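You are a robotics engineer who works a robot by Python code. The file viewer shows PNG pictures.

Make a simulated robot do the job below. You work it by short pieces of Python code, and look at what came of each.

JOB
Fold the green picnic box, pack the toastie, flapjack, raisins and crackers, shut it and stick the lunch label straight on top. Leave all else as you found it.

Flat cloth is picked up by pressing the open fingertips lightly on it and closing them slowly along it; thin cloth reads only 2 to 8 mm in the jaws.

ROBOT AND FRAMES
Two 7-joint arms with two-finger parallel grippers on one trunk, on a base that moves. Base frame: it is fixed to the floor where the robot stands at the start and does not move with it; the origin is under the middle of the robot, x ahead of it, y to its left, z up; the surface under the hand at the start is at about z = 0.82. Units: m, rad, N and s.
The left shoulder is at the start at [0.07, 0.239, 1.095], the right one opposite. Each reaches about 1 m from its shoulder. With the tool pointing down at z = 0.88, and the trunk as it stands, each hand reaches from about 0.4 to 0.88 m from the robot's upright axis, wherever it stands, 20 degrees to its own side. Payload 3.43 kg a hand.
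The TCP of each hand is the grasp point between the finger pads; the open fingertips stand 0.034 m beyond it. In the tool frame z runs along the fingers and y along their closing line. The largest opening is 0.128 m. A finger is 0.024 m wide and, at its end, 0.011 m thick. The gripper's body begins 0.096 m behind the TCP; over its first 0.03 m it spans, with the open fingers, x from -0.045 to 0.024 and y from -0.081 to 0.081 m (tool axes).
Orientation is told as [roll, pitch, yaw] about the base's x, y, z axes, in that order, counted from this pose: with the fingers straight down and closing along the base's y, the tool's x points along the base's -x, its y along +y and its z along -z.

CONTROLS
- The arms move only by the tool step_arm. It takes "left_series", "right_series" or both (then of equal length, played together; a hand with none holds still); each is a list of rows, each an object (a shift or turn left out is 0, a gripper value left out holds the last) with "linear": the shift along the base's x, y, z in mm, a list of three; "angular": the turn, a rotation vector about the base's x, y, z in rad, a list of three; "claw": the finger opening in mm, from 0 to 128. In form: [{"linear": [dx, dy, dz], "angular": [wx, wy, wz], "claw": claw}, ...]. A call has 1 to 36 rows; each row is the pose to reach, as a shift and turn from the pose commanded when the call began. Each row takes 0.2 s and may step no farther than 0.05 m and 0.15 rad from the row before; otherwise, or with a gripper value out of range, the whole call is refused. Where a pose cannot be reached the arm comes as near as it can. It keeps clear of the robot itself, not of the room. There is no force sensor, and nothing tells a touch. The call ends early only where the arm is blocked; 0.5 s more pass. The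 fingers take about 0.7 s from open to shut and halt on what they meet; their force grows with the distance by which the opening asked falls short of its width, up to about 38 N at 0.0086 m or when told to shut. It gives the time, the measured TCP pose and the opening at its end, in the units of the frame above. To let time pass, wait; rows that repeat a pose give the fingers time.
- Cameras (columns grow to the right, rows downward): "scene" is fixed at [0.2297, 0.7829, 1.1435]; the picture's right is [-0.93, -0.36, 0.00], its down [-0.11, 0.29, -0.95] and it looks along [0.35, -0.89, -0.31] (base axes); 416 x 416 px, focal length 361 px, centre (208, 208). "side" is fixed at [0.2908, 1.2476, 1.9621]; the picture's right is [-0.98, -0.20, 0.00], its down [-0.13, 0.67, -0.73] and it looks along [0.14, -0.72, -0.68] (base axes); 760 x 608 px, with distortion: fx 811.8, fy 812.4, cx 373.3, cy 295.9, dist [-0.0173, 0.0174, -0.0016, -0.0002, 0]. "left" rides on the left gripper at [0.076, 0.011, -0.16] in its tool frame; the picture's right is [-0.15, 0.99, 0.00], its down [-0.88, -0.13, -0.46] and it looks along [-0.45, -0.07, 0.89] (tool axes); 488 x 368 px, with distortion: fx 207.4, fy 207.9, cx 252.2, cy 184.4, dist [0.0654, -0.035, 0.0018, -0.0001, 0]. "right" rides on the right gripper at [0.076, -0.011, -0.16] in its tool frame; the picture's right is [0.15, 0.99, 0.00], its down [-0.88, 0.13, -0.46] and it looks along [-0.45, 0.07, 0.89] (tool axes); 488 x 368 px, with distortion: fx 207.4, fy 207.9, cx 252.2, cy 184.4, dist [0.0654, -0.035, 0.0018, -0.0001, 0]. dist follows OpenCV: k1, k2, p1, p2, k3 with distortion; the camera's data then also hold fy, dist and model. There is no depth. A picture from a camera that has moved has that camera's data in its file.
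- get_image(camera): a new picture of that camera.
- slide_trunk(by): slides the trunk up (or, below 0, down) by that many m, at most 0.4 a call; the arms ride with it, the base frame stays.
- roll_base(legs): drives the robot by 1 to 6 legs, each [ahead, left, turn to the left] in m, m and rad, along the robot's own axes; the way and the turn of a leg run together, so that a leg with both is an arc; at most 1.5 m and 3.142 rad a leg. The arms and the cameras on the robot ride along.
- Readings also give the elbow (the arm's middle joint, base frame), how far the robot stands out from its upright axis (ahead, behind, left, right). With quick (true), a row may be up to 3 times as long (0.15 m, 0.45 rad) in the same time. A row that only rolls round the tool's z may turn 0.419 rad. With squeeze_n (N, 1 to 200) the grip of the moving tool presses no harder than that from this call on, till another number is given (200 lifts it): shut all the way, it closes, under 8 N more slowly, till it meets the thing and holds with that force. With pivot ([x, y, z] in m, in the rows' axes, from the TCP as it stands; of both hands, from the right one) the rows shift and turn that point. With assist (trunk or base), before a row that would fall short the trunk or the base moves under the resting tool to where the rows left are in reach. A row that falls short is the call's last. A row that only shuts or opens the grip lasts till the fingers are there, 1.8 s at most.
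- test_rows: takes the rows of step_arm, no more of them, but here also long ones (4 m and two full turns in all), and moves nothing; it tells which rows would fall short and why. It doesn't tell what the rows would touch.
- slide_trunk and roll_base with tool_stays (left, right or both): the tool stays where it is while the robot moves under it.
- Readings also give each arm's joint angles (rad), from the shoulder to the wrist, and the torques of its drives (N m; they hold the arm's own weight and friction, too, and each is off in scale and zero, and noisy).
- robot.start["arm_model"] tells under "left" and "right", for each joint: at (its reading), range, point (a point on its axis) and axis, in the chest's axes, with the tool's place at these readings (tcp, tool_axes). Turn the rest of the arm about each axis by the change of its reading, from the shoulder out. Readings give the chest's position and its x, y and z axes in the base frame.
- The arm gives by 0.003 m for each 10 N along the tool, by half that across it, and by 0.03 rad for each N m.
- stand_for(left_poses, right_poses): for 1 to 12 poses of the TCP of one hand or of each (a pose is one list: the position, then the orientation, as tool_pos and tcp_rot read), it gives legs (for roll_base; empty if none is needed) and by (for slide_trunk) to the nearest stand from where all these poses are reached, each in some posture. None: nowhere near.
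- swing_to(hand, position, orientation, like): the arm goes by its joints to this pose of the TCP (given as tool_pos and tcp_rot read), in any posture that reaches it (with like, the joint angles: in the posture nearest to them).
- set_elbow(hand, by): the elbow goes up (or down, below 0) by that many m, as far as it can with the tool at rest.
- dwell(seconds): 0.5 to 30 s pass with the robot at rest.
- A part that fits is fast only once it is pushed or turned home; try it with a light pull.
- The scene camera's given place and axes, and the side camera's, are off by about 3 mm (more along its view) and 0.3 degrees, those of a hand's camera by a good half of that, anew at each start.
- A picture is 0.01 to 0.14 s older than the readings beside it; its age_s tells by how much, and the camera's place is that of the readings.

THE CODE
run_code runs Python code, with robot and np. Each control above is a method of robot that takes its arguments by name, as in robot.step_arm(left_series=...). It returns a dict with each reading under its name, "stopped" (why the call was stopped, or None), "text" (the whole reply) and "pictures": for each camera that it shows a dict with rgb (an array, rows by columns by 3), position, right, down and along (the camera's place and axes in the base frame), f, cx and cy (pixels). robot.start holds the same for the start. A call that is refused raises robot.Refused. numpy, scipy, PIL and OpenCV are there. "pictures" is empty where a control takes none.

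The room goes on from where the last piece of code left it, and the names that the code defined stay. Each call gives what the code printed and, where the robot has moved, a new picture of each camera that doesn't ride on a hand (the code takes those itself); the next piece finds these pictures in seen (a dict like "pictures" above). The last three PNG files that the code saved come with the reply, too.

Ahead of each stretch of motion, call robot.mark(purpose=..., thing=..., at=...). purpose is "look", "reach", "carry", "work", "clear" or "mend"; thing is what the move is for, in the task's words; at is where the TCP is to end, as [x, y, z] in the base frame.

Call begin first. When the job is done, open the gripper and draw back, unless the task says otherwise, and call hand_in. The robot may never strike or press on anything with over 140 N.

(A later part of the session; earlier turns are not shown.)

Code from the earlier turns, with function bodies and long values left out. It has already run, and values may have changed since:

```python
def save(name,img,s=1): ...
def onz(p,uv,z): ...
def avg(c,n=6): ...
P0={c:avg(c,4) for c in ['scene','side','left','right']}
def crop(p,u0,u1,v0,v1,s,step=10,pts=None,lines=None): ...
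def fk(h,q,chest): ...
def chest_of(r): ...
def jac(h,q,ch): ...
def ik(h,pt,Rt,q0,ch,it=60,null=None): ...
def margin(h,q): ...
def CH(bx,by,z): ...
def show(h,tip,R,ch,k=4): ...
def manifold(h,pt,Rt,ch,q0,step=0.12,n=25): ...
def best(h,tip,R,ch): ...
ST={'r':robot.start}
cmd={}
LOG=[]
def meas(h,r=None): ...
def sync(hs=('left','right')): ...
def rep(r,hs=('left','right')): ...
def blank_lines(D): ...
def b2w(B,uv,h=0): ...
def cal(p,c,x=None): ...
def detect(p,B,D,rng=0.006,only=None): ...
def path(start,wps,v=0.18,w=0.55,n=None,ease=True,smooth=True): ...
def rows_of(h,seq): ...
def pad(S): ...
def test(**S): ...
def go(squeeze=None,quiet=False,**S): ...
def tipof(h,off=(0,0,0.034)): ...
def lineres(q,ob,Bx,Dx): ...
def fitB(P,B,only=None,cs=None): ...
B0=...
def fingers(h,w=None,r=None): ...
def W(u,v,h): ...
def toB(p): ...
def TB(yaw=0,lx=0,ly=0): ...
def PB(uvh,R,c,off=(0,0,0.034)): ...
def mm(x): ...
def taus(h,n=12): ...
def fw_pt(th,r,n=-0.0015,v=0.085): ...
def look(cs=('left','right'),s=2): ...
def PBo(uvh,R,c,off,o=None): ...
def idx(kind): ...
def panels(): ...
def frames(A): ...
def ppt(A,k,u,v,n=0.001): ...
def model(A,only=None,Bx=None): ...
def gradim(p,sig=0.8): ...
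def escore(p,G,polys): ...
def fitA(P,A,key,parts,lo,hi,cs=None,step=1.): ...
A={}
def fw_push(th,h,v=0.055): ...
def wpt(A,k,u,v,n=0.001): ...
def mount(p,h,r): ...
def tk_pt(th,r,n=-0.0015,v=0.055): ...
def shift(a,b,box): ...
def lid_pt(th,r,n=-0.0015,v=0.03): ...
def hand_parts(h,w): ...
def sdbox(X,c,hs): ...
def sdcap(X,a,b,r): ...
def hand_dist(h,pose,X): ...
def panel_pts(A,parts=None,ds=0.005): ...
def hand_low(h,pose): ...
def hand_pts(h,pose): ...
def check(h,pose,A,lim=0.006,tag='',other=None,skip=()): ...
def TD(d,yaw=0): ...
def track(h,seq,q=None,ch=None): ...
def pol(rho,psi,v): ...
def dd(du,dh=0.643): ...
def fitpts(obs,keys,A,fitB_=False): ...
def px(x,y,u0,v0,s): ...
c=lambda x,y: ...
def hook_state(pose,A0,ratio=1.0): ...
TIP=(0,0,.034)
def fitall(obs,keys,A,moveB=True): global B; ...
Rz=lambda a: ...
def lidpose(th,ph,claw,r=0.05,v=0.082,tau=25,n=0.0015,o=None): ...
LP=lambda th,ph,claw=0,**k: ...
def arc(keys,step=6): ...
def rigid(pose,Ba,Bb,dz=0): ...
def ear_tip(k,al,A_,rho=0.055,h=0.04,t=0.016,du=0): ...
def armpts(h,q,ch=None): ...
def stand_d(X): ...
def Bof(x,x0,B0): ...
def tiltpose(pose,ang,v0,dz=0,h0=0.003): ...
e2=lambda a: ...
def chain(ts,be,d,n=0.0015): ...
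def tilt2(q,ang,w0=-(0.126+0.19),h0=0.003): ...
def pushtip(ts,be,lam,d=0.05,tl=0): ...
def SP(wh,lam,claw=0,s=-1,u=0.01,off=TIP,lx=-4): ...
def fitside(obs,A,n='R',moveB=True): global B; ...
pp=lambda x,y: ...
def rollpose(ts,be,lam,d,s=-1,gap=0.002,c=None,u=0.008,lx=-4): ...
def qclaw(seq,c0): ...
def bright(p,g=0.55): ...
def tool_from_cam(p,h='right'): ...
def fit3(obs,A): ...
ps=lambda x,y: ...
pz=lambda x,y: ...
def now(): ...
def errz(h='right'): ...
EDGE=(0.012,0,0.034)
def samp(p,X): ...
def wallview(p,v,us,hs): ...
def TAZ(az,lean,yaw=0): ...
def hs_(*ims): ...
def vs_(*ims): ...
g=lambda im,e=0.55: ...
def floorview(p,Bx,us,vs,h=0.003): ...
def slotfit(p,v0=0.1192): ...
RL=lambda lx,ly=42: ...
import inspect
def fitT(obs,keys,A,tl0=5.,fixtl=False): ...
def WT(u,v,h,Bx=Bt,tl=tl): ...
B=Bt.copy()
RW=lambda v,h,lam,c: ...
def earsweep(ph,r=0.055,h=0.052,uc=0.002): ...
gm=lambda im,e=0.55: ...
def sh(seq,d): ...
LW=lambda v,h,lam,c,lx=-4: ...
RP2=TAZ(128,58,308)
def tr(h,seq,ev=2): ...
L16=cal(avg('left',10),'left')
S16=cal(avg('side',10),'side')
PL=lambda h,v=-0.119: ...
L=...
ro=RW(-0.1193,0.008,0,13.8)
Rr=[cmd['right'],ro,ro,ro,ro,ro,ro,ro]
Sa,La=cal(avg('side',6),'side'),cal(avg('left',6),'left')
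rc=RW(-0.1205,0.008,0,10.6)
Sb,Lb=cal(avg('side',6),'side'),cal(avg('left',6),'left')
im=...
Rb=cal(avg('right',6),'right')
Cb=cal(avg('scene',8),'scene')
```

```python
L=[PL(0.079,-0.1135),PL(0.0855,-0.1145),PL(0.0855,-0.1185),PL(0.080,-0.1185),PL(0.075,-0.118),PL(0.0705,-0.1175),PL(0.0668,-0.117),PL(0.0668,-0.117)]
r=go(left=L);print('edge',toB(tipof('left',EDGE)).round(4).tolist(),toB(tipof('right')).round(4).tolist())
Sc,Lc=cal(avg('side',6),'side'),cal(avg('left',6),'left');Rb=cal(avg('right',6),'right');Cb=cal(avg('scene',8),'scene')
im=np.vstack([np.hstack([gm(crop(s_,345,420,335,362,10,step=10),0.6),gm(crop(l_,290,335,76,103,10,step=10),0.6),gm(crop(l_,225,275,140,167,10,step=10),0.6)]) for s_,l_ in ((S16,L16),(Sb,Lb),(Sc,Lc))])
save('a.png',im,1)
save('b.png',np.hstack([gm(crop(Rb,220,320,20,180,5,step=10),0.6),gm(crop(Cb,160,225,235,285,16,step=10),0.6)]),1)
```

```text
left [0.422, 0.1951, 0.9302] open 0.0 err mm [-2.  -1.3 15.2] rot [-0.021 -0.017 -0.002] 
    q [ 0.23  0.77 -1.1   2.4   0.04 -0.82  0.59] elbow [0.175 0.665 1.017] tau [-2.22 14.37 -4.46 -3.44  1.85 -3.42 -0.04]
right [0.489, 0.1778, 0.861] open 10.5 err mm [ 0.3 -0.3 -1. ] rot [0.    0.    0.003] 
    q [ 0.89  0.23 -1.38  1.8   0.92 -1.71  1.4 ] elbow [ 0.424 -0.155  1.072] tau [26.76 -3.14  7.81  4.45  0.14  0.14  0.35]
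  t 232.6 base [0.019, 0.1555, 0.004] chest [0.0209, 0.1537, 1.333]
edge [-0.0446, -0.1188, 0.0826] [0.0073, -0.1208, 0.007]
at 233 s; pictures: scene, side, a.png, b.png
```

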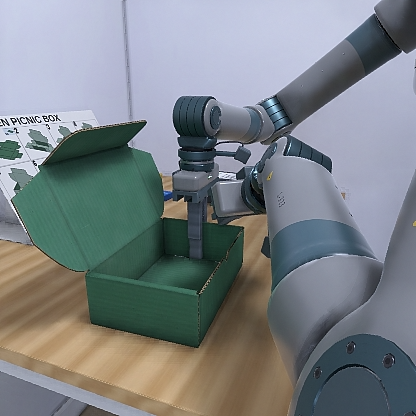

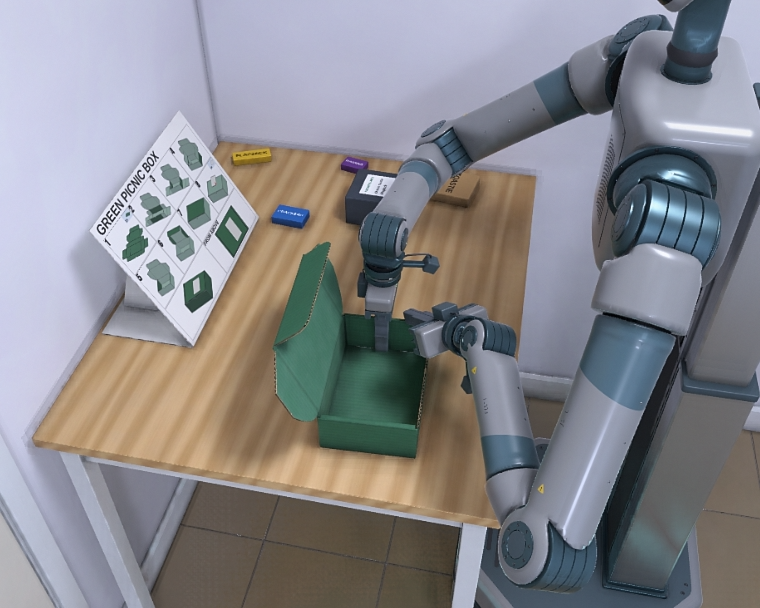

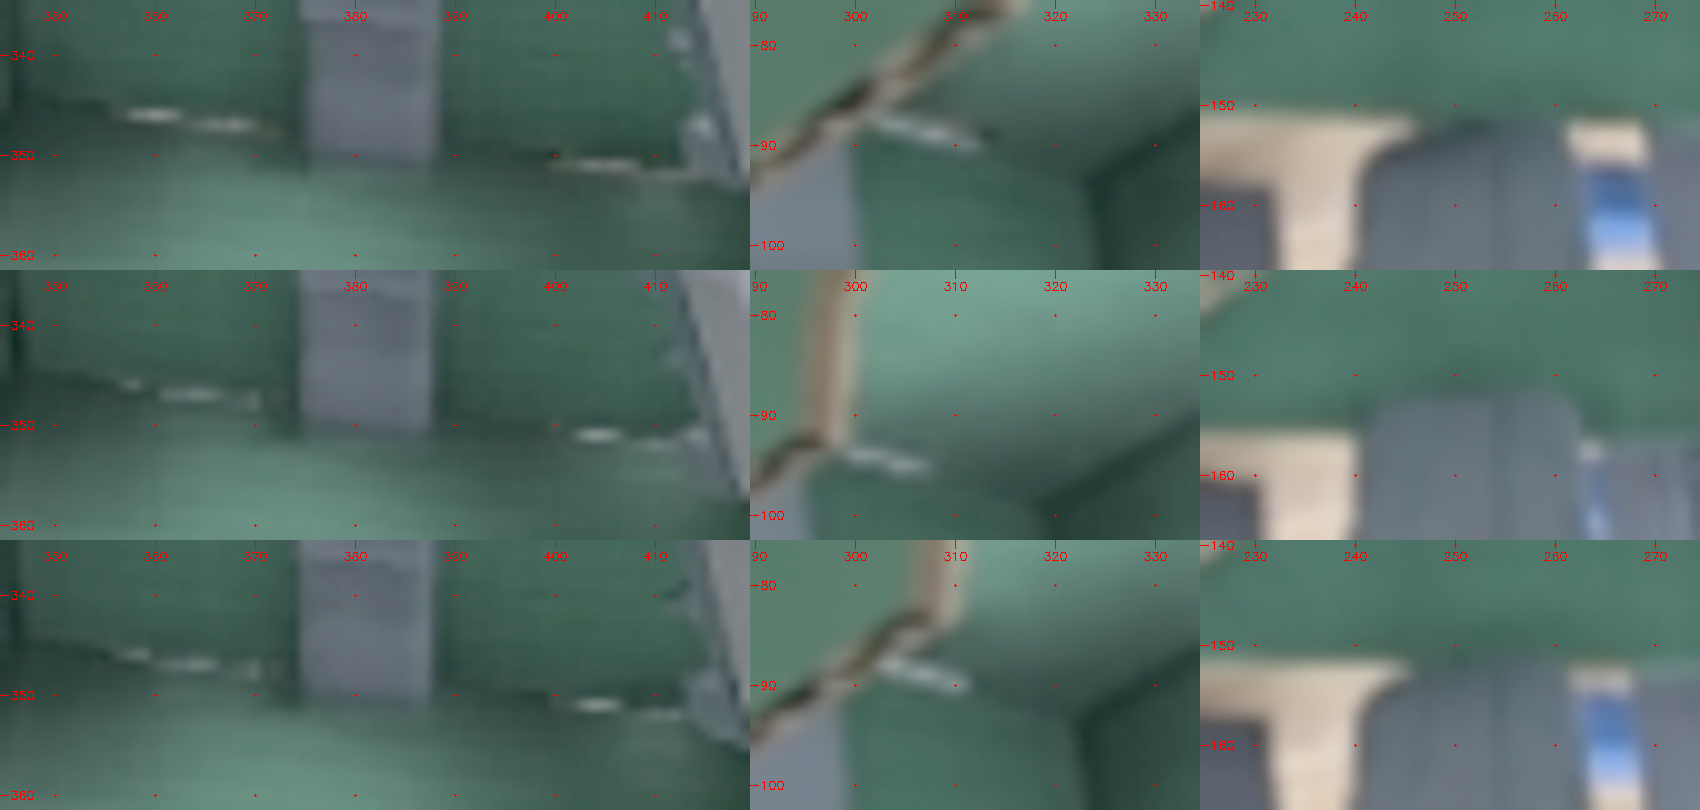

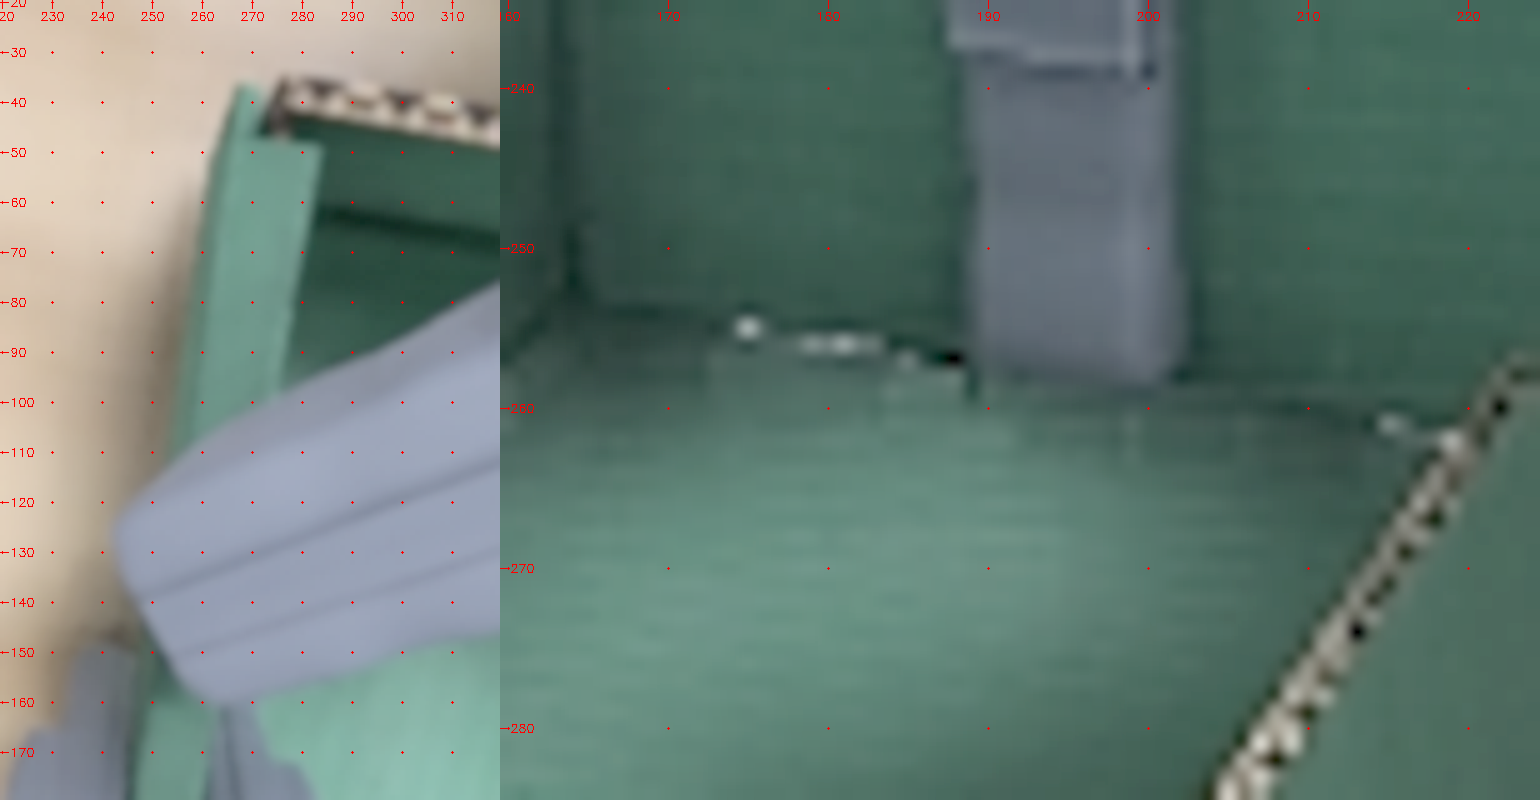

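```python
rc=RW(-0.1209,0.008,0,7.3)
r=go(right=[rc,rc]);print('edge',toB(tipof('left',EDGE)).round(4).tolist(),toB(tipof('right')).round(4).tolist())
Sd,Ld=cal(avg('side',6),'side'),cal(avg('left',6),'left');Rb=cal(avg('right',6),'right');Cb=cal(avg('scene',8),'scene')
im=np.vstack([np.hstack([gm(crop(s_,345,420,335,362,10,step=10),0.6),gm(crop(l_,290,335,76,103,10,step=10),0.6),gm(crop(l_,225,275,140,167,10,step=10),0.6)]) for s_,l_ in ((S16,L16),(Sc,Lc),(Sd,Ld))])
save('a.png',im,1)
save('b.png',np.hstack([gm(crop(Rb,220,320,20,180,5,step=10),0.6),gm(crop(Cb,160,225,235,285,16,step=10),0.6)]),1)
```

```text
left [0.4223, 0.1948, 0.9298] open 0.0 err mm [-1.7 -1.6 14.8] rot [-0.024 -0.018 -0.004] 
    q [ 0.22  0.77 -1.09  2.4   0.03 -0.81  0.59] elbow [0.181 0.668 1.015] tau [-1.49 14.25 -4.66 -3.56  1.83 -3.44 -0.12]
right [0.4889, 0.1771, 0.861] open 8.8 err mm [ 0.2 -0.6 -1. ] rot [0.001 0.001 0.007] 
    q [ 0.89  0.23 -1.38  1.8   0.92 -1.71  1.4 ] elbow [ 0.42  -0.157  1.071] tau [29.22 -3.22  8.38  6.24  0.26  0.31  0.23]
  t 233.4 base [0.019, 0.1555, 0.004] chest [0.021, 0.1536, 1.3326]
edge [-0.0443, -0.1192, 0.0823] [0.0071, -0.1215, 0.007]
at 233 s; pictures: scene, side, a.png, b.png
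```

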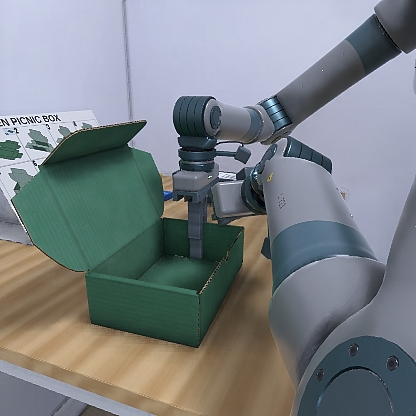

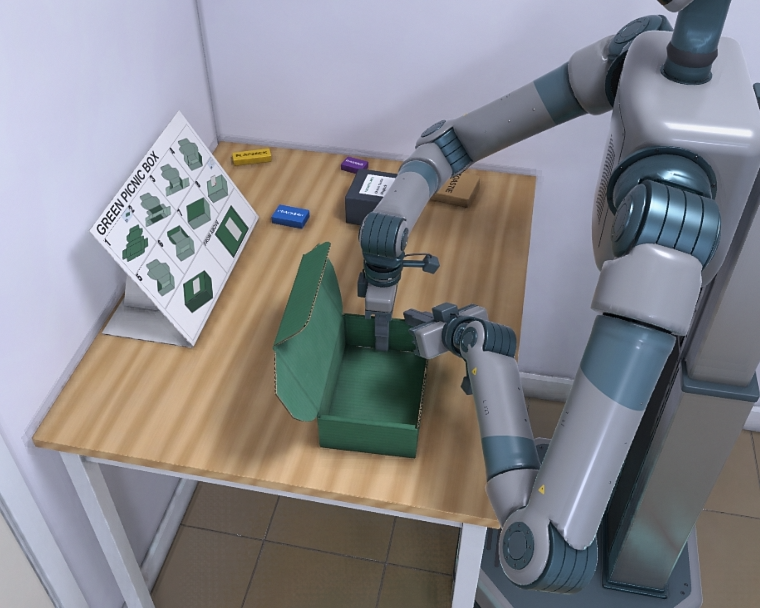

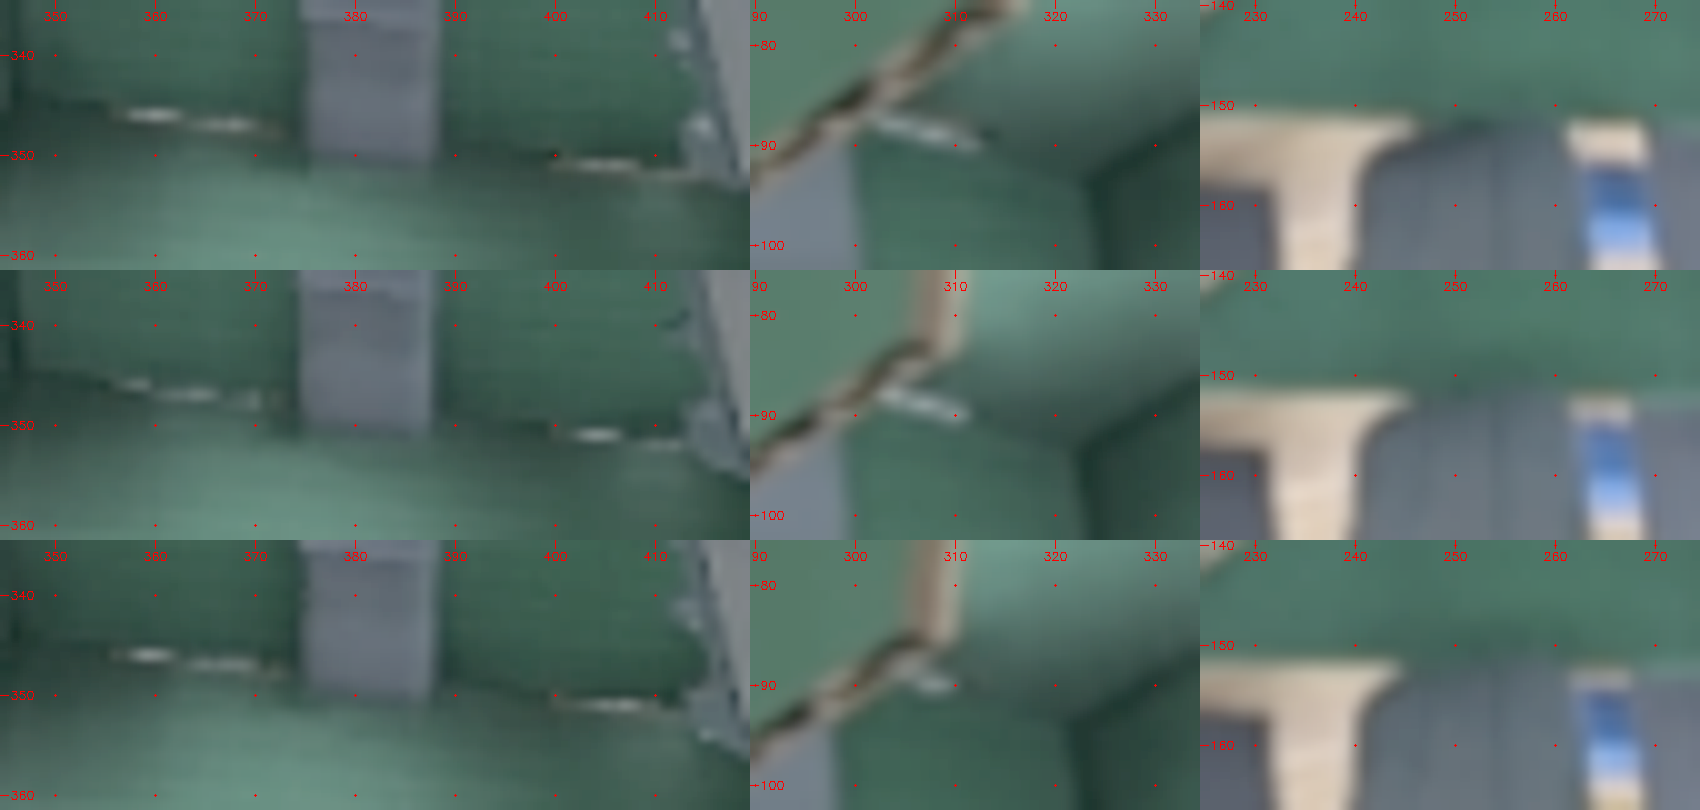

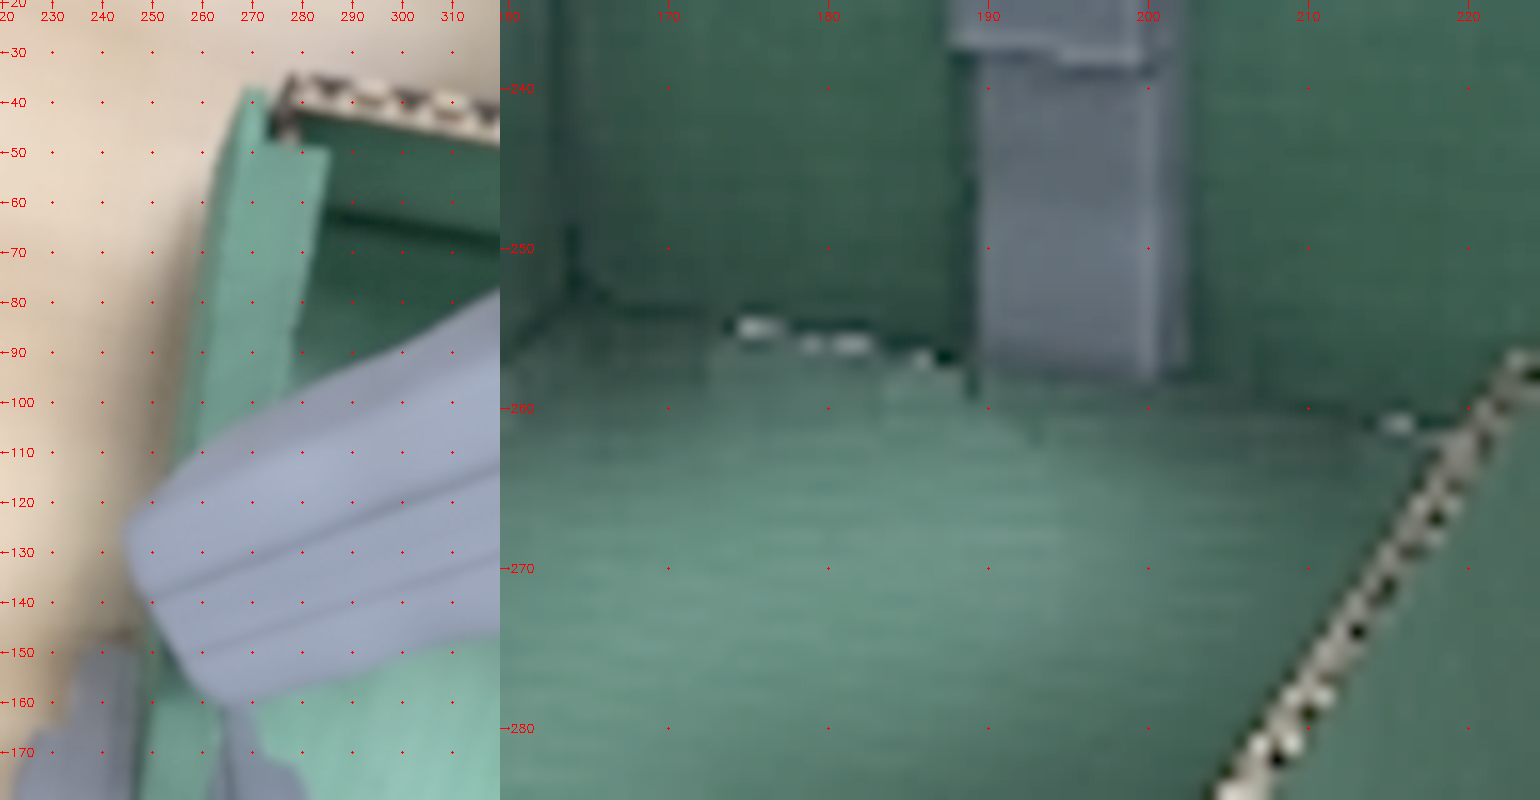

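```python
import re
def grab(t,k):
    m=re.search(k+r': (\[[^\]]*\])',t);return np.array(eval(m.group(1))) if m else None
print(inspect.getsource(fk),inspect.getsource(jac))
for t in LOG[-10:]:
    print(re.search(r'clock: ([\d.]+)',t).group(1),grab(t,'left_tool_pos'),grab(t,'left_joint torques'))
```

```text
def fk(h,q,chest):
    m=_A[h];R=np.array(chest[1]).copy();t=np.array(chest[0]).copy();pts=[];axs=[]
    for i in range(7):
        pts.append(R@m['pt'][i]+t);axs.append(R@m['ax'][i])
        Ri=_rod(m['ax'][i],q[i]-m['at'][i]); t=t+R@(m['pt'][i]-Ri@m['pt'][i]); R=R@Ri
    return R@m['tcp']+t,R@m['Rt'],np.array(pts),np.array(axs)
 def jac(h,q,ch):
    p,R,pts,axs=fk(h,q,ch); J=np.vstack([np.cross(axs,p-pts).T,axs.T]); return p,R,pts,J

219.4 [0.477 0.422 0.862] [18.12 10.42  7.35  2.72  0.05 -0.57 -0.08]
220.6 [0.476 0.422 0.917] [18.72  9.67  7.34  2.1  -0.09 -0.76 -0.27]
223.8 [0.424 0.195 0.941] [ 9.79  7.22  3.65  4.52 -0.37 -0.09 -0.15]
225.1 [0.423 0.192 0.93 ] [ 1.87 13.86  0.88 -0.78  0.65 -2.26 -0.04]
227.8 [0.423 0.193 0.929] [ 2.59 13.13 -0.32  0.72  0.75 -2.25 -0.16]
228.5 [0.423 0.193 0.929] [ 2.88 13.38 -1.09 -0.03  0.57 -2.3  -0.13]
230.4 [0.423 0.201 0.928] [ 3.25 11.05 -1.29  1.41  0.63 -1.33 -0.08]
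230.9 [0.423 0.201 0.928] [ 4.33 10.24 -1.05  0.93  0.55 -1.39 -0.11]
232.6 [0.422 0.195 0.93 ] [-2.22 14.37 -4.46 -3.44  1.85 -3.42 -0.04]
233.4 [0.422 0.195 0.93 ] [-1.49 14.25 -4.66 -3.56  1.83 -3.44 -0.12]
at 233 s; pictures: none, as the robot has not moved
```

```python
q=np.array(ST['r']['left_joint angles']);p,R,pts,J=jac('left',q,chest_of(ST['r']))
pc=p+R@np.array(EDGE);_,_,pts,axs=fk('left',q,chest_of(ST['r']));Jc=np.cross(axs,pc-pts)
t0_=grab(LOG[-8],'left_joint torques')
for t in LOG[-7:]:
    d=grab(t,'left_joint torques')-t0_
    w=np.array([1,1,1,1,2.5,2.5,2.5])
    F=np.linalg.lstsq(Jc*w[:,None],d*w,rcond=None)[0]
    print(re.search(r'clock: ([\d.]+)',t).group(1),'force on box (u,v,h)',(Rz(-B[2])@F).round(1),'res',(Jc@F-d).round(1))
# close look at both rolls from the fixed cameras
Sd=cal(avg('side',10),'side');Cb=cal(avg('scene',10),'scene')
save('a.png',gm(crop(Cb,70,260,200,360,7,step=10,lines=model(A,['front','outL','innL','outR','innR'])),0.7),1)
save('b.png',gm(crop(Ld,190,350,50,180,9,step=10),0.6),1)
```

```text
225.1 force on box (u,v,h) [-6.9  9.6 -7.8] res [ 2.1 -0.8 -1.1  1.1  0.3 -0.8 -0.1]
227.8 force on box (u,v,h) [-8.4  9.5 -6.4] res [ 1.2 -0.5 -0.2  0.6  0.4 -0.5  0. ]
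228.5 force on box (u,v,h) [-7.5  8.8 -7.6] res [ 0.9 -0.8  0.6  0.7  0.5 -0.6 -0. ]
230.4 force on box (u,v,h) [-7.4  4.8 -6.4] res [ 1.  -0.7  0.5  0.7  0.6 -0.5 -0. ]
230.9 force on box (u,v,h) [-5.   2.5 -7.7] res [ 0.6 -0.6  0.7  0.5  0.5 -0.4 -0. ]
232.6 force on box (u,v,h) [-10.5   7.6 -16.3] res [ 1.7 -0.8  0.   0.9  0.6 -0.7 -0.1]
233.4 force on box (u,v,h) [ -9.7   7.  -16.6] res [ 1.2 -0.8  0.4  0.9  0.6 -0.7  0. ]
at 233 s; pictures: a.png, b.png
```

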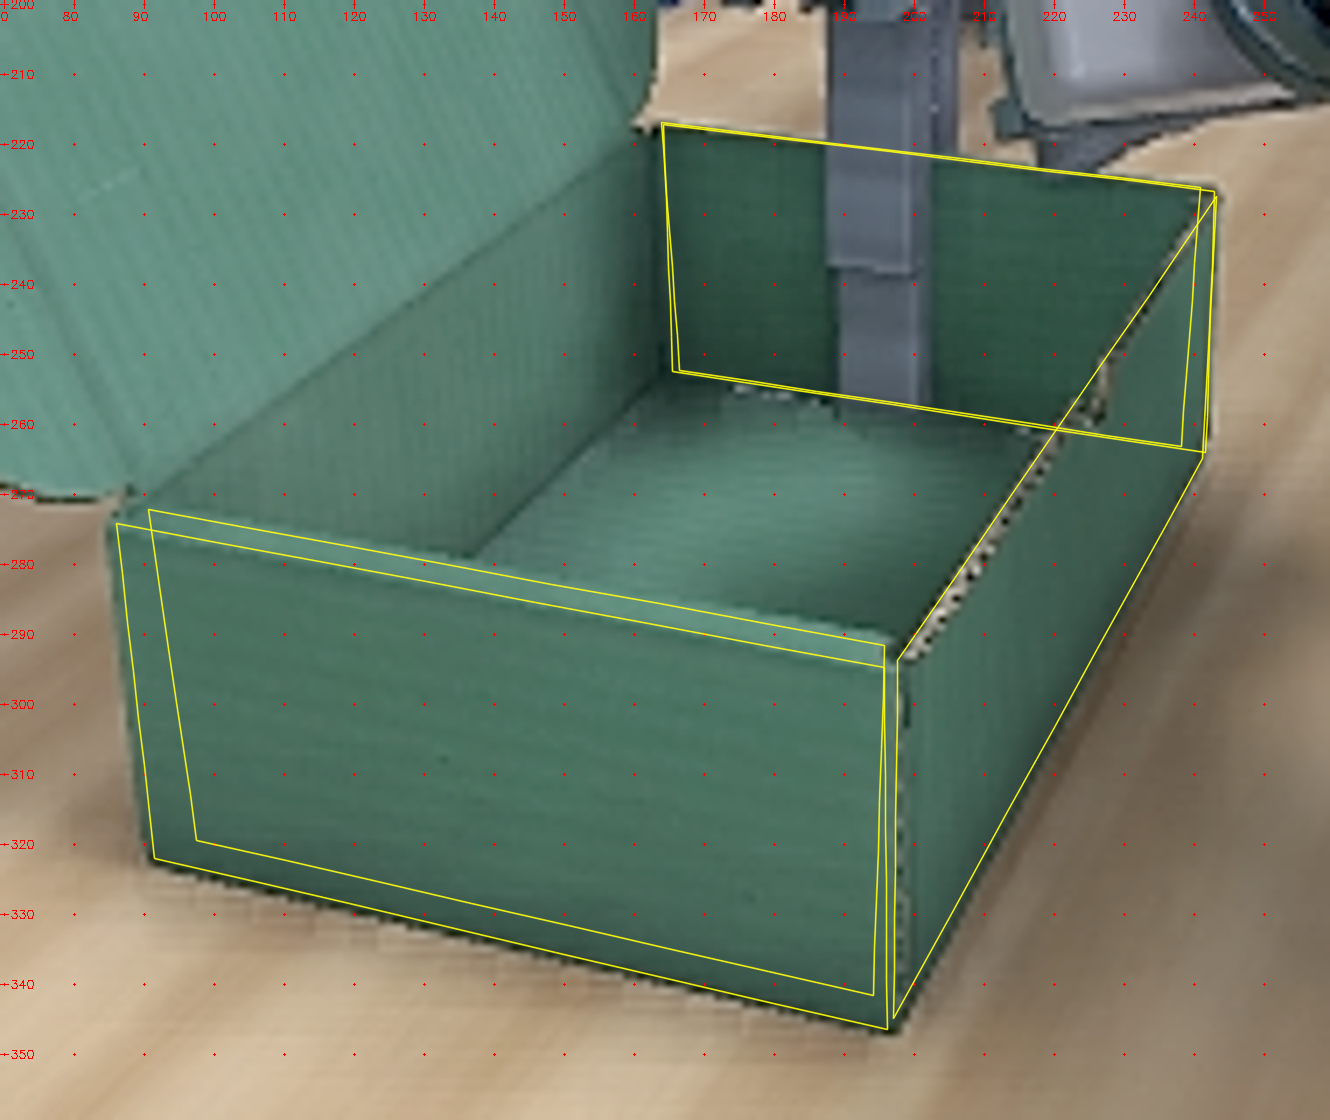

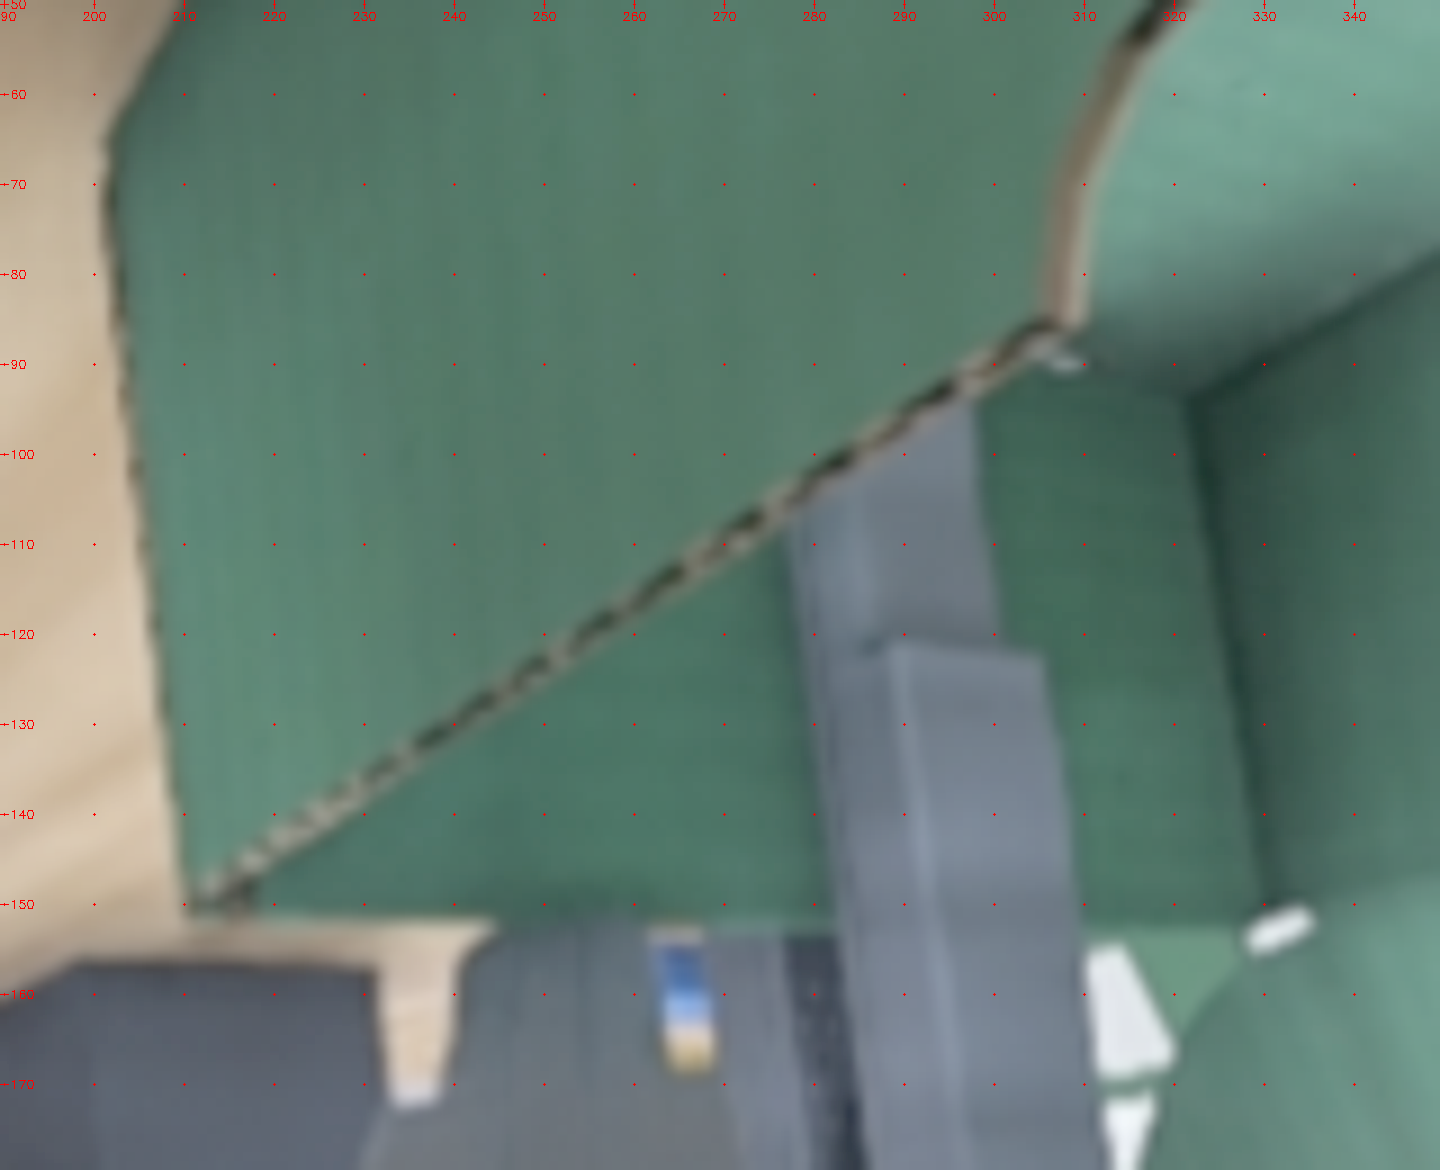

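```python
def force(h,t0,off=TIP):
    q=np.array(ST['r'][h+'_joint angles']);p,R,pts,axs=fk(h,q,chest_of(ST['r']));Jc=np.cross(axs,p+R@np.array(off)-pts)
    w=np.array([1,1,1,1,2.5,2.5,2.5]);return np.linalg.lstsq(Jc*w[:,None],(np.array(ST['r'][h+'_joint torques'])-t0)*w,rcond=None)[0]
PL2=lambda h,u,v:PB((u,v,h),RP2,0,EDGE)
rc=RW(-0.1205,0.008,0,10.4)
robot.mark(purpose='work',thing='right side wall tabs of the picnic box',at=PL2(0.080,-0.043,-0.119)[0].tolist())
for i,st_ in enumerate(([PL2(0.0668,-0.043,-0.117),PL2(0.062,-0.042,-0.1172),PL2(0.057,-0.041,-0.1174)],[PL2(0.052,-0.040,-0.1176),PL2(0.048,-0.039,-0.1178)])):
    r=go(left=st_,right=[rc],quiet=True);e=toB(tipof('left',EDGE))
    print(i,r['stopped'],'edge',e.round(4).tolist(),'F',force('left',t0_,EDGE).round(1),'open',r['right_opening'],errz('left').round(1),errz('right').round(1))
    if e[2]<0.0808 or r['stopped']: break
Se,Le=cal(avg('side',6),'side'),cal(avg('left',6),'left');Rb=cal(avg('right',6),'right');Cb=cal(avg('scene',8),'scene')
im=np.vstack([np.hstack([gm(crop(s_,345,420,335,362,10,step=10),0.6),gm(crop(l_,290,335,76,103,10,step=10),0.6),gm(crop(l_,225,275,140,167,10,step=10),0.6)]) for s_,l_ in ((Sd,Ld),(Se,Le))])
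save('a.png',im,1)
save('b.png',np.hstack([gm(crop(Rb,220,320,20,180,5,step=10),0.6),gm(crop(Cb,160,225,235,285,16,step=10),0.6)]),1)
```

```text
0 None edge [-0.0439, -0.119, 0.0797] F [ -9.5   6.3 -26.7] open 0.0107 [-3.5 -0.6 21.6] [-0.5 -1.5  1.3]
at 235 s; pictures: scene, side, a.png, b.png
```

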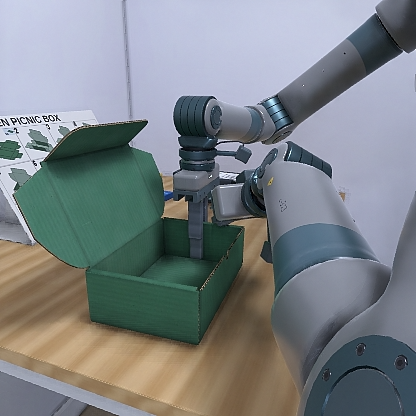

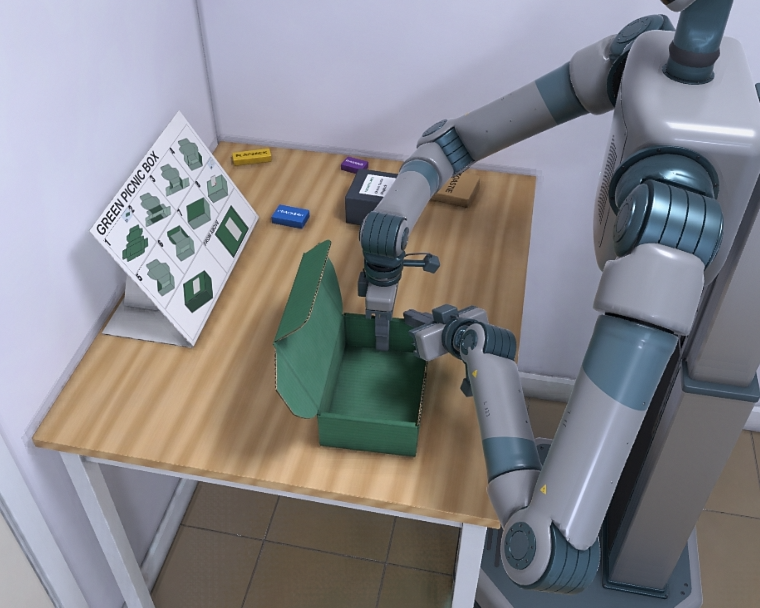

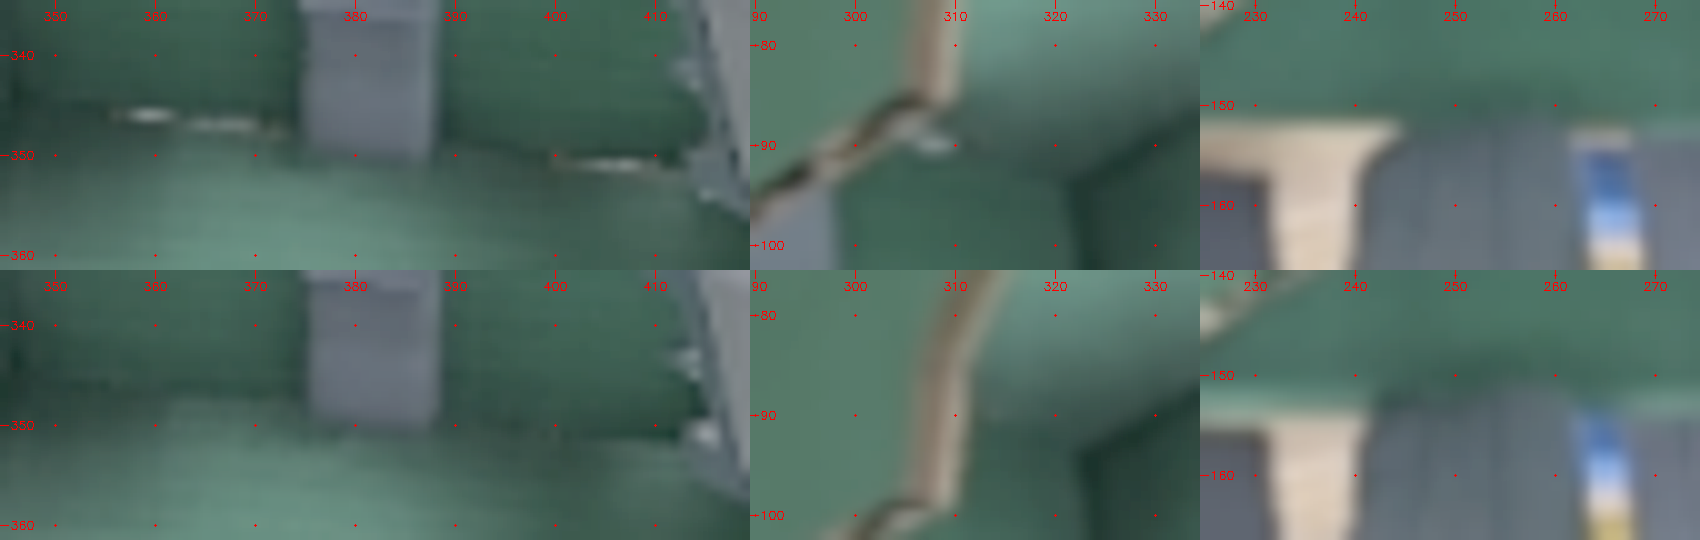

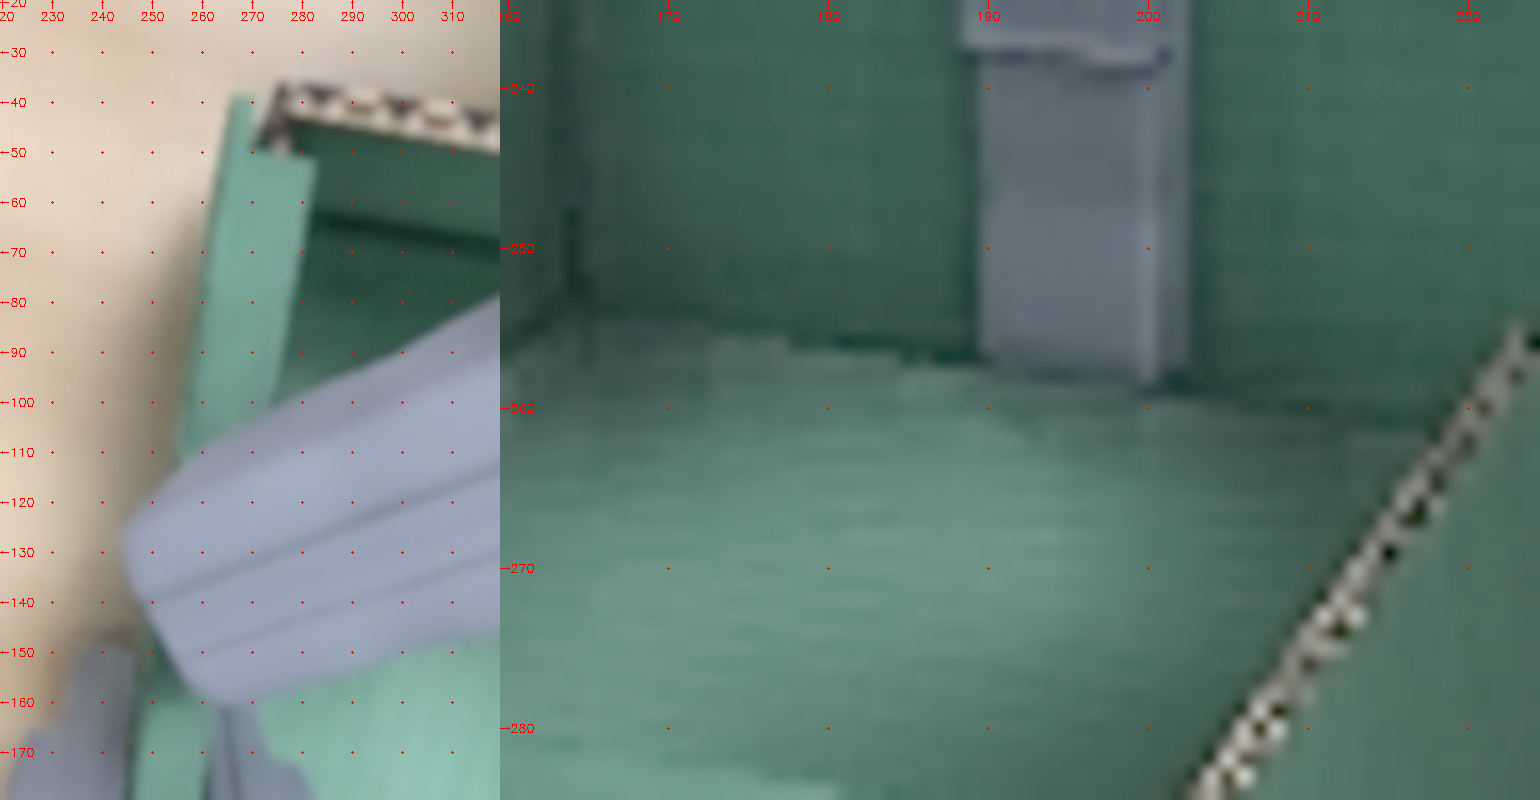

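```python
L=[PL2(0.068,-0.042,-0.1175),PL2(0.080,-0.043,-0.118),PL2(0.090,-0.044,-0.113),PB((-0.044,-0.098,0.098),TAZ(125,55,-50),0,EDGE)]
robot.mark(purpose='clear',thing='right side wall of the picnic box',at=L[-1][0].tolist())
r=go(left=L)
P=look();pl,pr=P['left'],P['right']
save('b.png',np.hstack([gm(crop(P['side'],335,440,305,365,10,step=10),0.6),gm(crop(pr,230,310,20,140,5,step=10),0.6)]),1)
print(B0,r['text'])
```

```text
left [0.424, 0.2172, 0.9495] open 0.0 err mm [-0.7  1.7  2.2] rot [-0.001 -0.001 -0.002] 
    q [ 0.33  0.84 -1.1   2.46  0.22 -0.89  0.62] elbow [0.203 0.69  1.044] tau [ 9.25 10.06  3.68  5.09 -0.51 -0.08 -0.12]
right [0.4891, 0.1772, 0.864] open 10.4 err mm [ 0.4 -0.9  2. ] rot [-0.001  0.002  0.003] 
    q [ 0.89  0.23 -1.38  1.8   0.92 -1.72  1.41] elbow [ 0.423 -0.154  1.067] tau [27.18 -1.53  7.7   4.94  0.01  0.15  0.17]
  t 236.8 base [0.0189, 0.1555, 0.004] chest [0.0247, 0.1533, 1.3336]
[ 0.435  0.042 -0.002  0.823] clock: 236.8
left_tool_pos: [0.424, 0.2172, 0.9495]
left_tcp_rot: [-0.124, -0.956, -0.765]
left_opening: 0.0
left_joint angles: [0.326, 0.838, -1.098, 2.464, 0.225, -0.894, 0.618]
left_joint torques: [9.25, 10.06, 3.68, 5.09, -0.51, -0.08, -0.12]
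left_elbow: [0.2034, 0.6897, 1.0443]
right_tool_pos: [0.4891, 0.1772, 0.864]
right_tcp_rot: [-0.001, 0.002, 0.049]
right_opening: 0.0104
right_joint angles: [0.888, 0.229, -1.382, 1.801, 0.922, -1.716, 1.407]
right_joint torques: [27.18, -1.53, 7.7, 4.94, 0.01, 0.15, 0.17]
right_elbow: [0.4228, -0.1538, 1.0672]
left joints allow a turn about the tool's z of: [4.887, -3.665]
trunk travel left (down, up): [-0.814, 0.126]
robot x, y, heading: [0.0189, 0.1555, 0.004]
stands out: [0.517, 0.299, 0.62, 0.367]
chest position: [0.0247, 0.1533, 1.3336]
chest axes: [[1.0, -0.0027, -0.003], [0.0027, 1.0, -0.001], [0.003, 0.001, 1.0]]
at 237 s; pictures: scene, side, a.png, b.png
```

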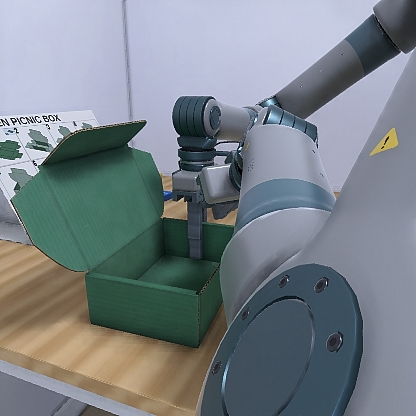

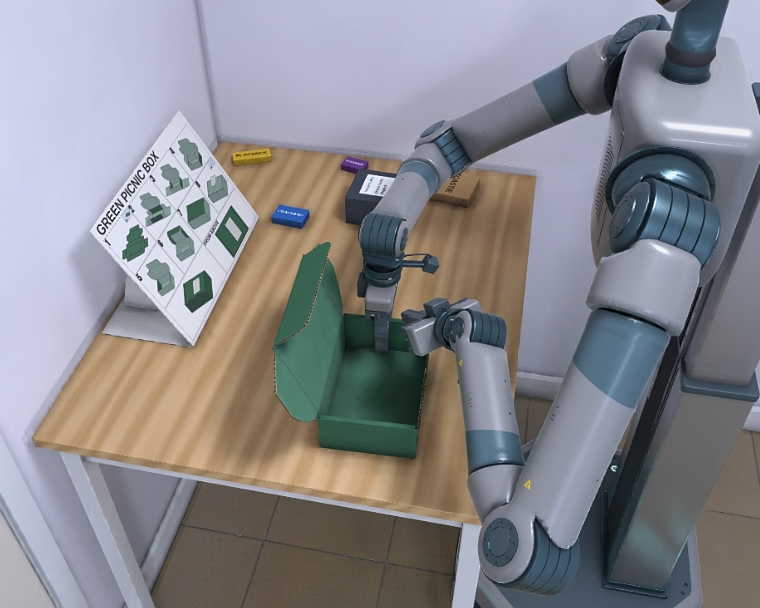

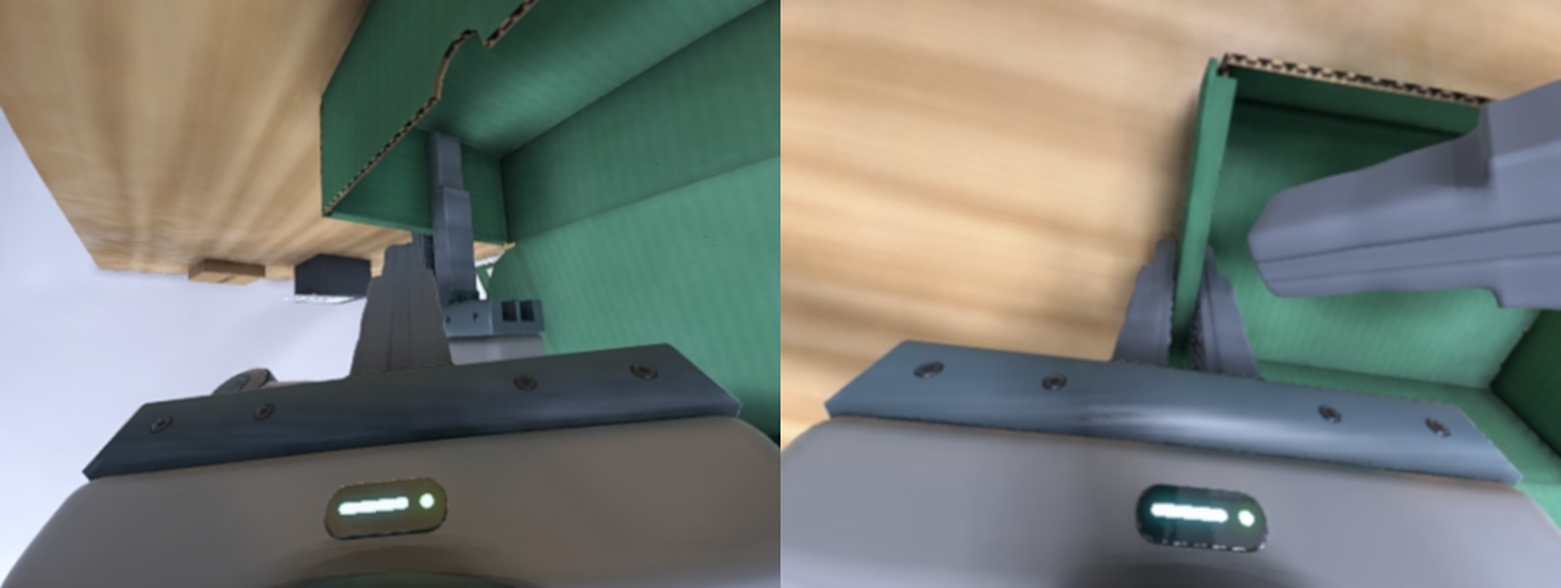

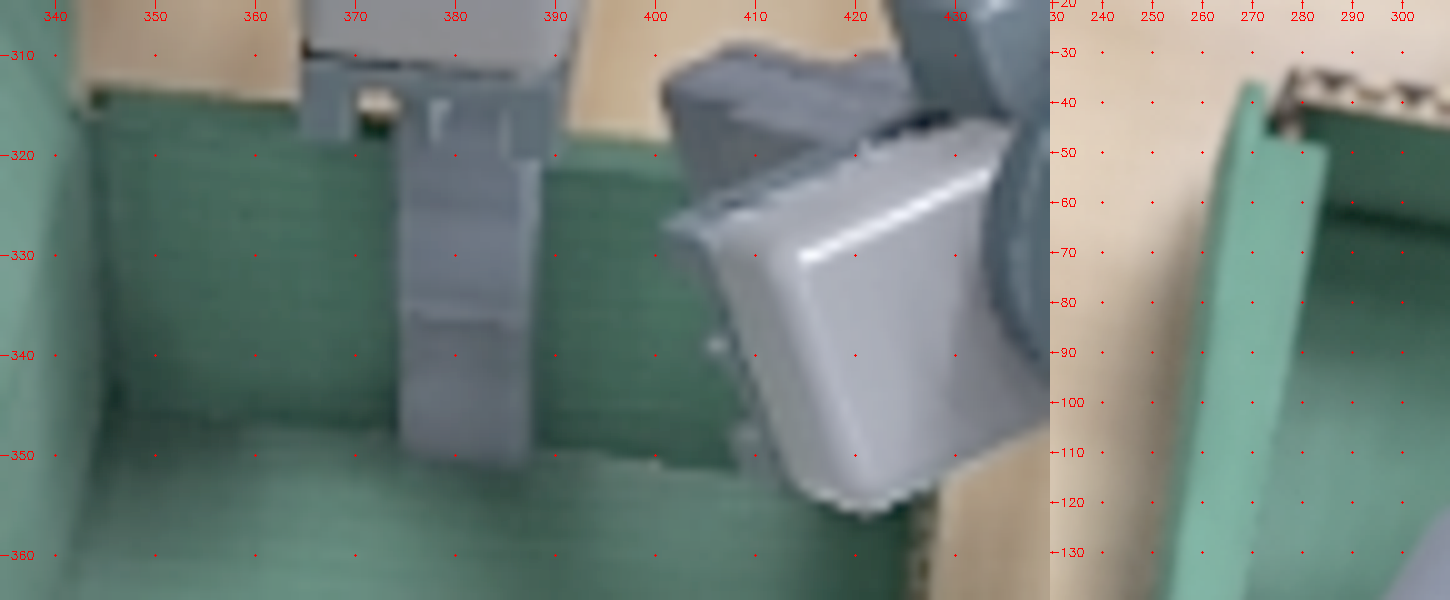

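```python
Sx=cal(avg('side',10),'side')
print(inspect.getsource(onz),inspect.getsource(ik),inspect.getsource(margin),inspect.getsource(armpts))
q=np.array(ST['r']['right_joint angles']);print(fk('right',q,chest_of(ST['r']))[2].round(3))
print({k:[j['range'] for j in v['joints']] if 'joints' in v else list(v) for k,v in robot.start['arm_model'].items() if k=='right'})
save('a.png',np.hstack([crop(Sx,222,282,136,176,14,step=10),crop(Sx,330,380,148,188,14,step=10)]),1)
S0=P0['side'] if 'side' in P0 else None
save('b.png',np.hstack([crop(Sx,262,320,195,235,14,step=10),crop(S0,415,490,160,215,10.19,step=10)[:560]]),1)
```

```text
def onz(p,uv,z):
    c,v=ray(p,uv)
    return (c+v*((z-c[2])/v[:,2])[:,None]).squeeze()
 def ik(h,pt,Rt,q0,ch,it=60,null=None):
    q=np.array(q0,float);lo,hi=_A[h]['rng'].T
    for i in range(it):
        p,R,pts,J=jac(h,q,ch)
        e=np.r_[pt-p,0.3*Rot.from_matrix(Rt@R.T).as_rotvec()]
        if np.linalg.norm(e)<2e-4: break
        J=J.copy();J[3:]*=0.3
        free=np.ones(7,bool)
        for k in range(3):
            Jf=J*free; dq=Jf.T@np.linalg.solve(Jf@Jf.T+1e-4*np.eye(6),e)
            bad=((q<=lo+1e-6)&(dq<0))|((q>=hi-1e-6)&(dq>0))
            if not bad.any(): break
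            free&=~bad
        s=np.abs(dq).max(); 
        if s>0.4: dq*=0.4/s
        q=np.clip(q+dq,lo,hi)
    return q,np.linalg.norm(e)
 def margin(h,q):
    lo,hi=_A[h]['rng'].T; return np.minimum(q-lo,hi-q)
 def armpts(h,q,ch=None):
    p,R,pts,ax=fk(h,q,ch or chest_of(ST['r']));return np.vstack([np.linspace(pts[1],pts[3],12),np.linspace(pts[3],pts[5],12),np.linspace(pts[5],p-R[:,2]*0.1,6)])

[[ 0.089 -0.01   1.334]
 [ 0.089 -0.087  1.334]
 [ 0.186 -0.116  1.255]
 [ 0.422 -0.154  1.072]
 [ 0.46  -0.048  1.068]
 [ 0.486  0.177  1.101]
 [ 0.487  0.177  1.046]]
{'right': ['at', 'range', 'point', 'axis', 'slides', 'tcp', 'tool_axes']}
at 237 s; pictures: a.png, b.png
```

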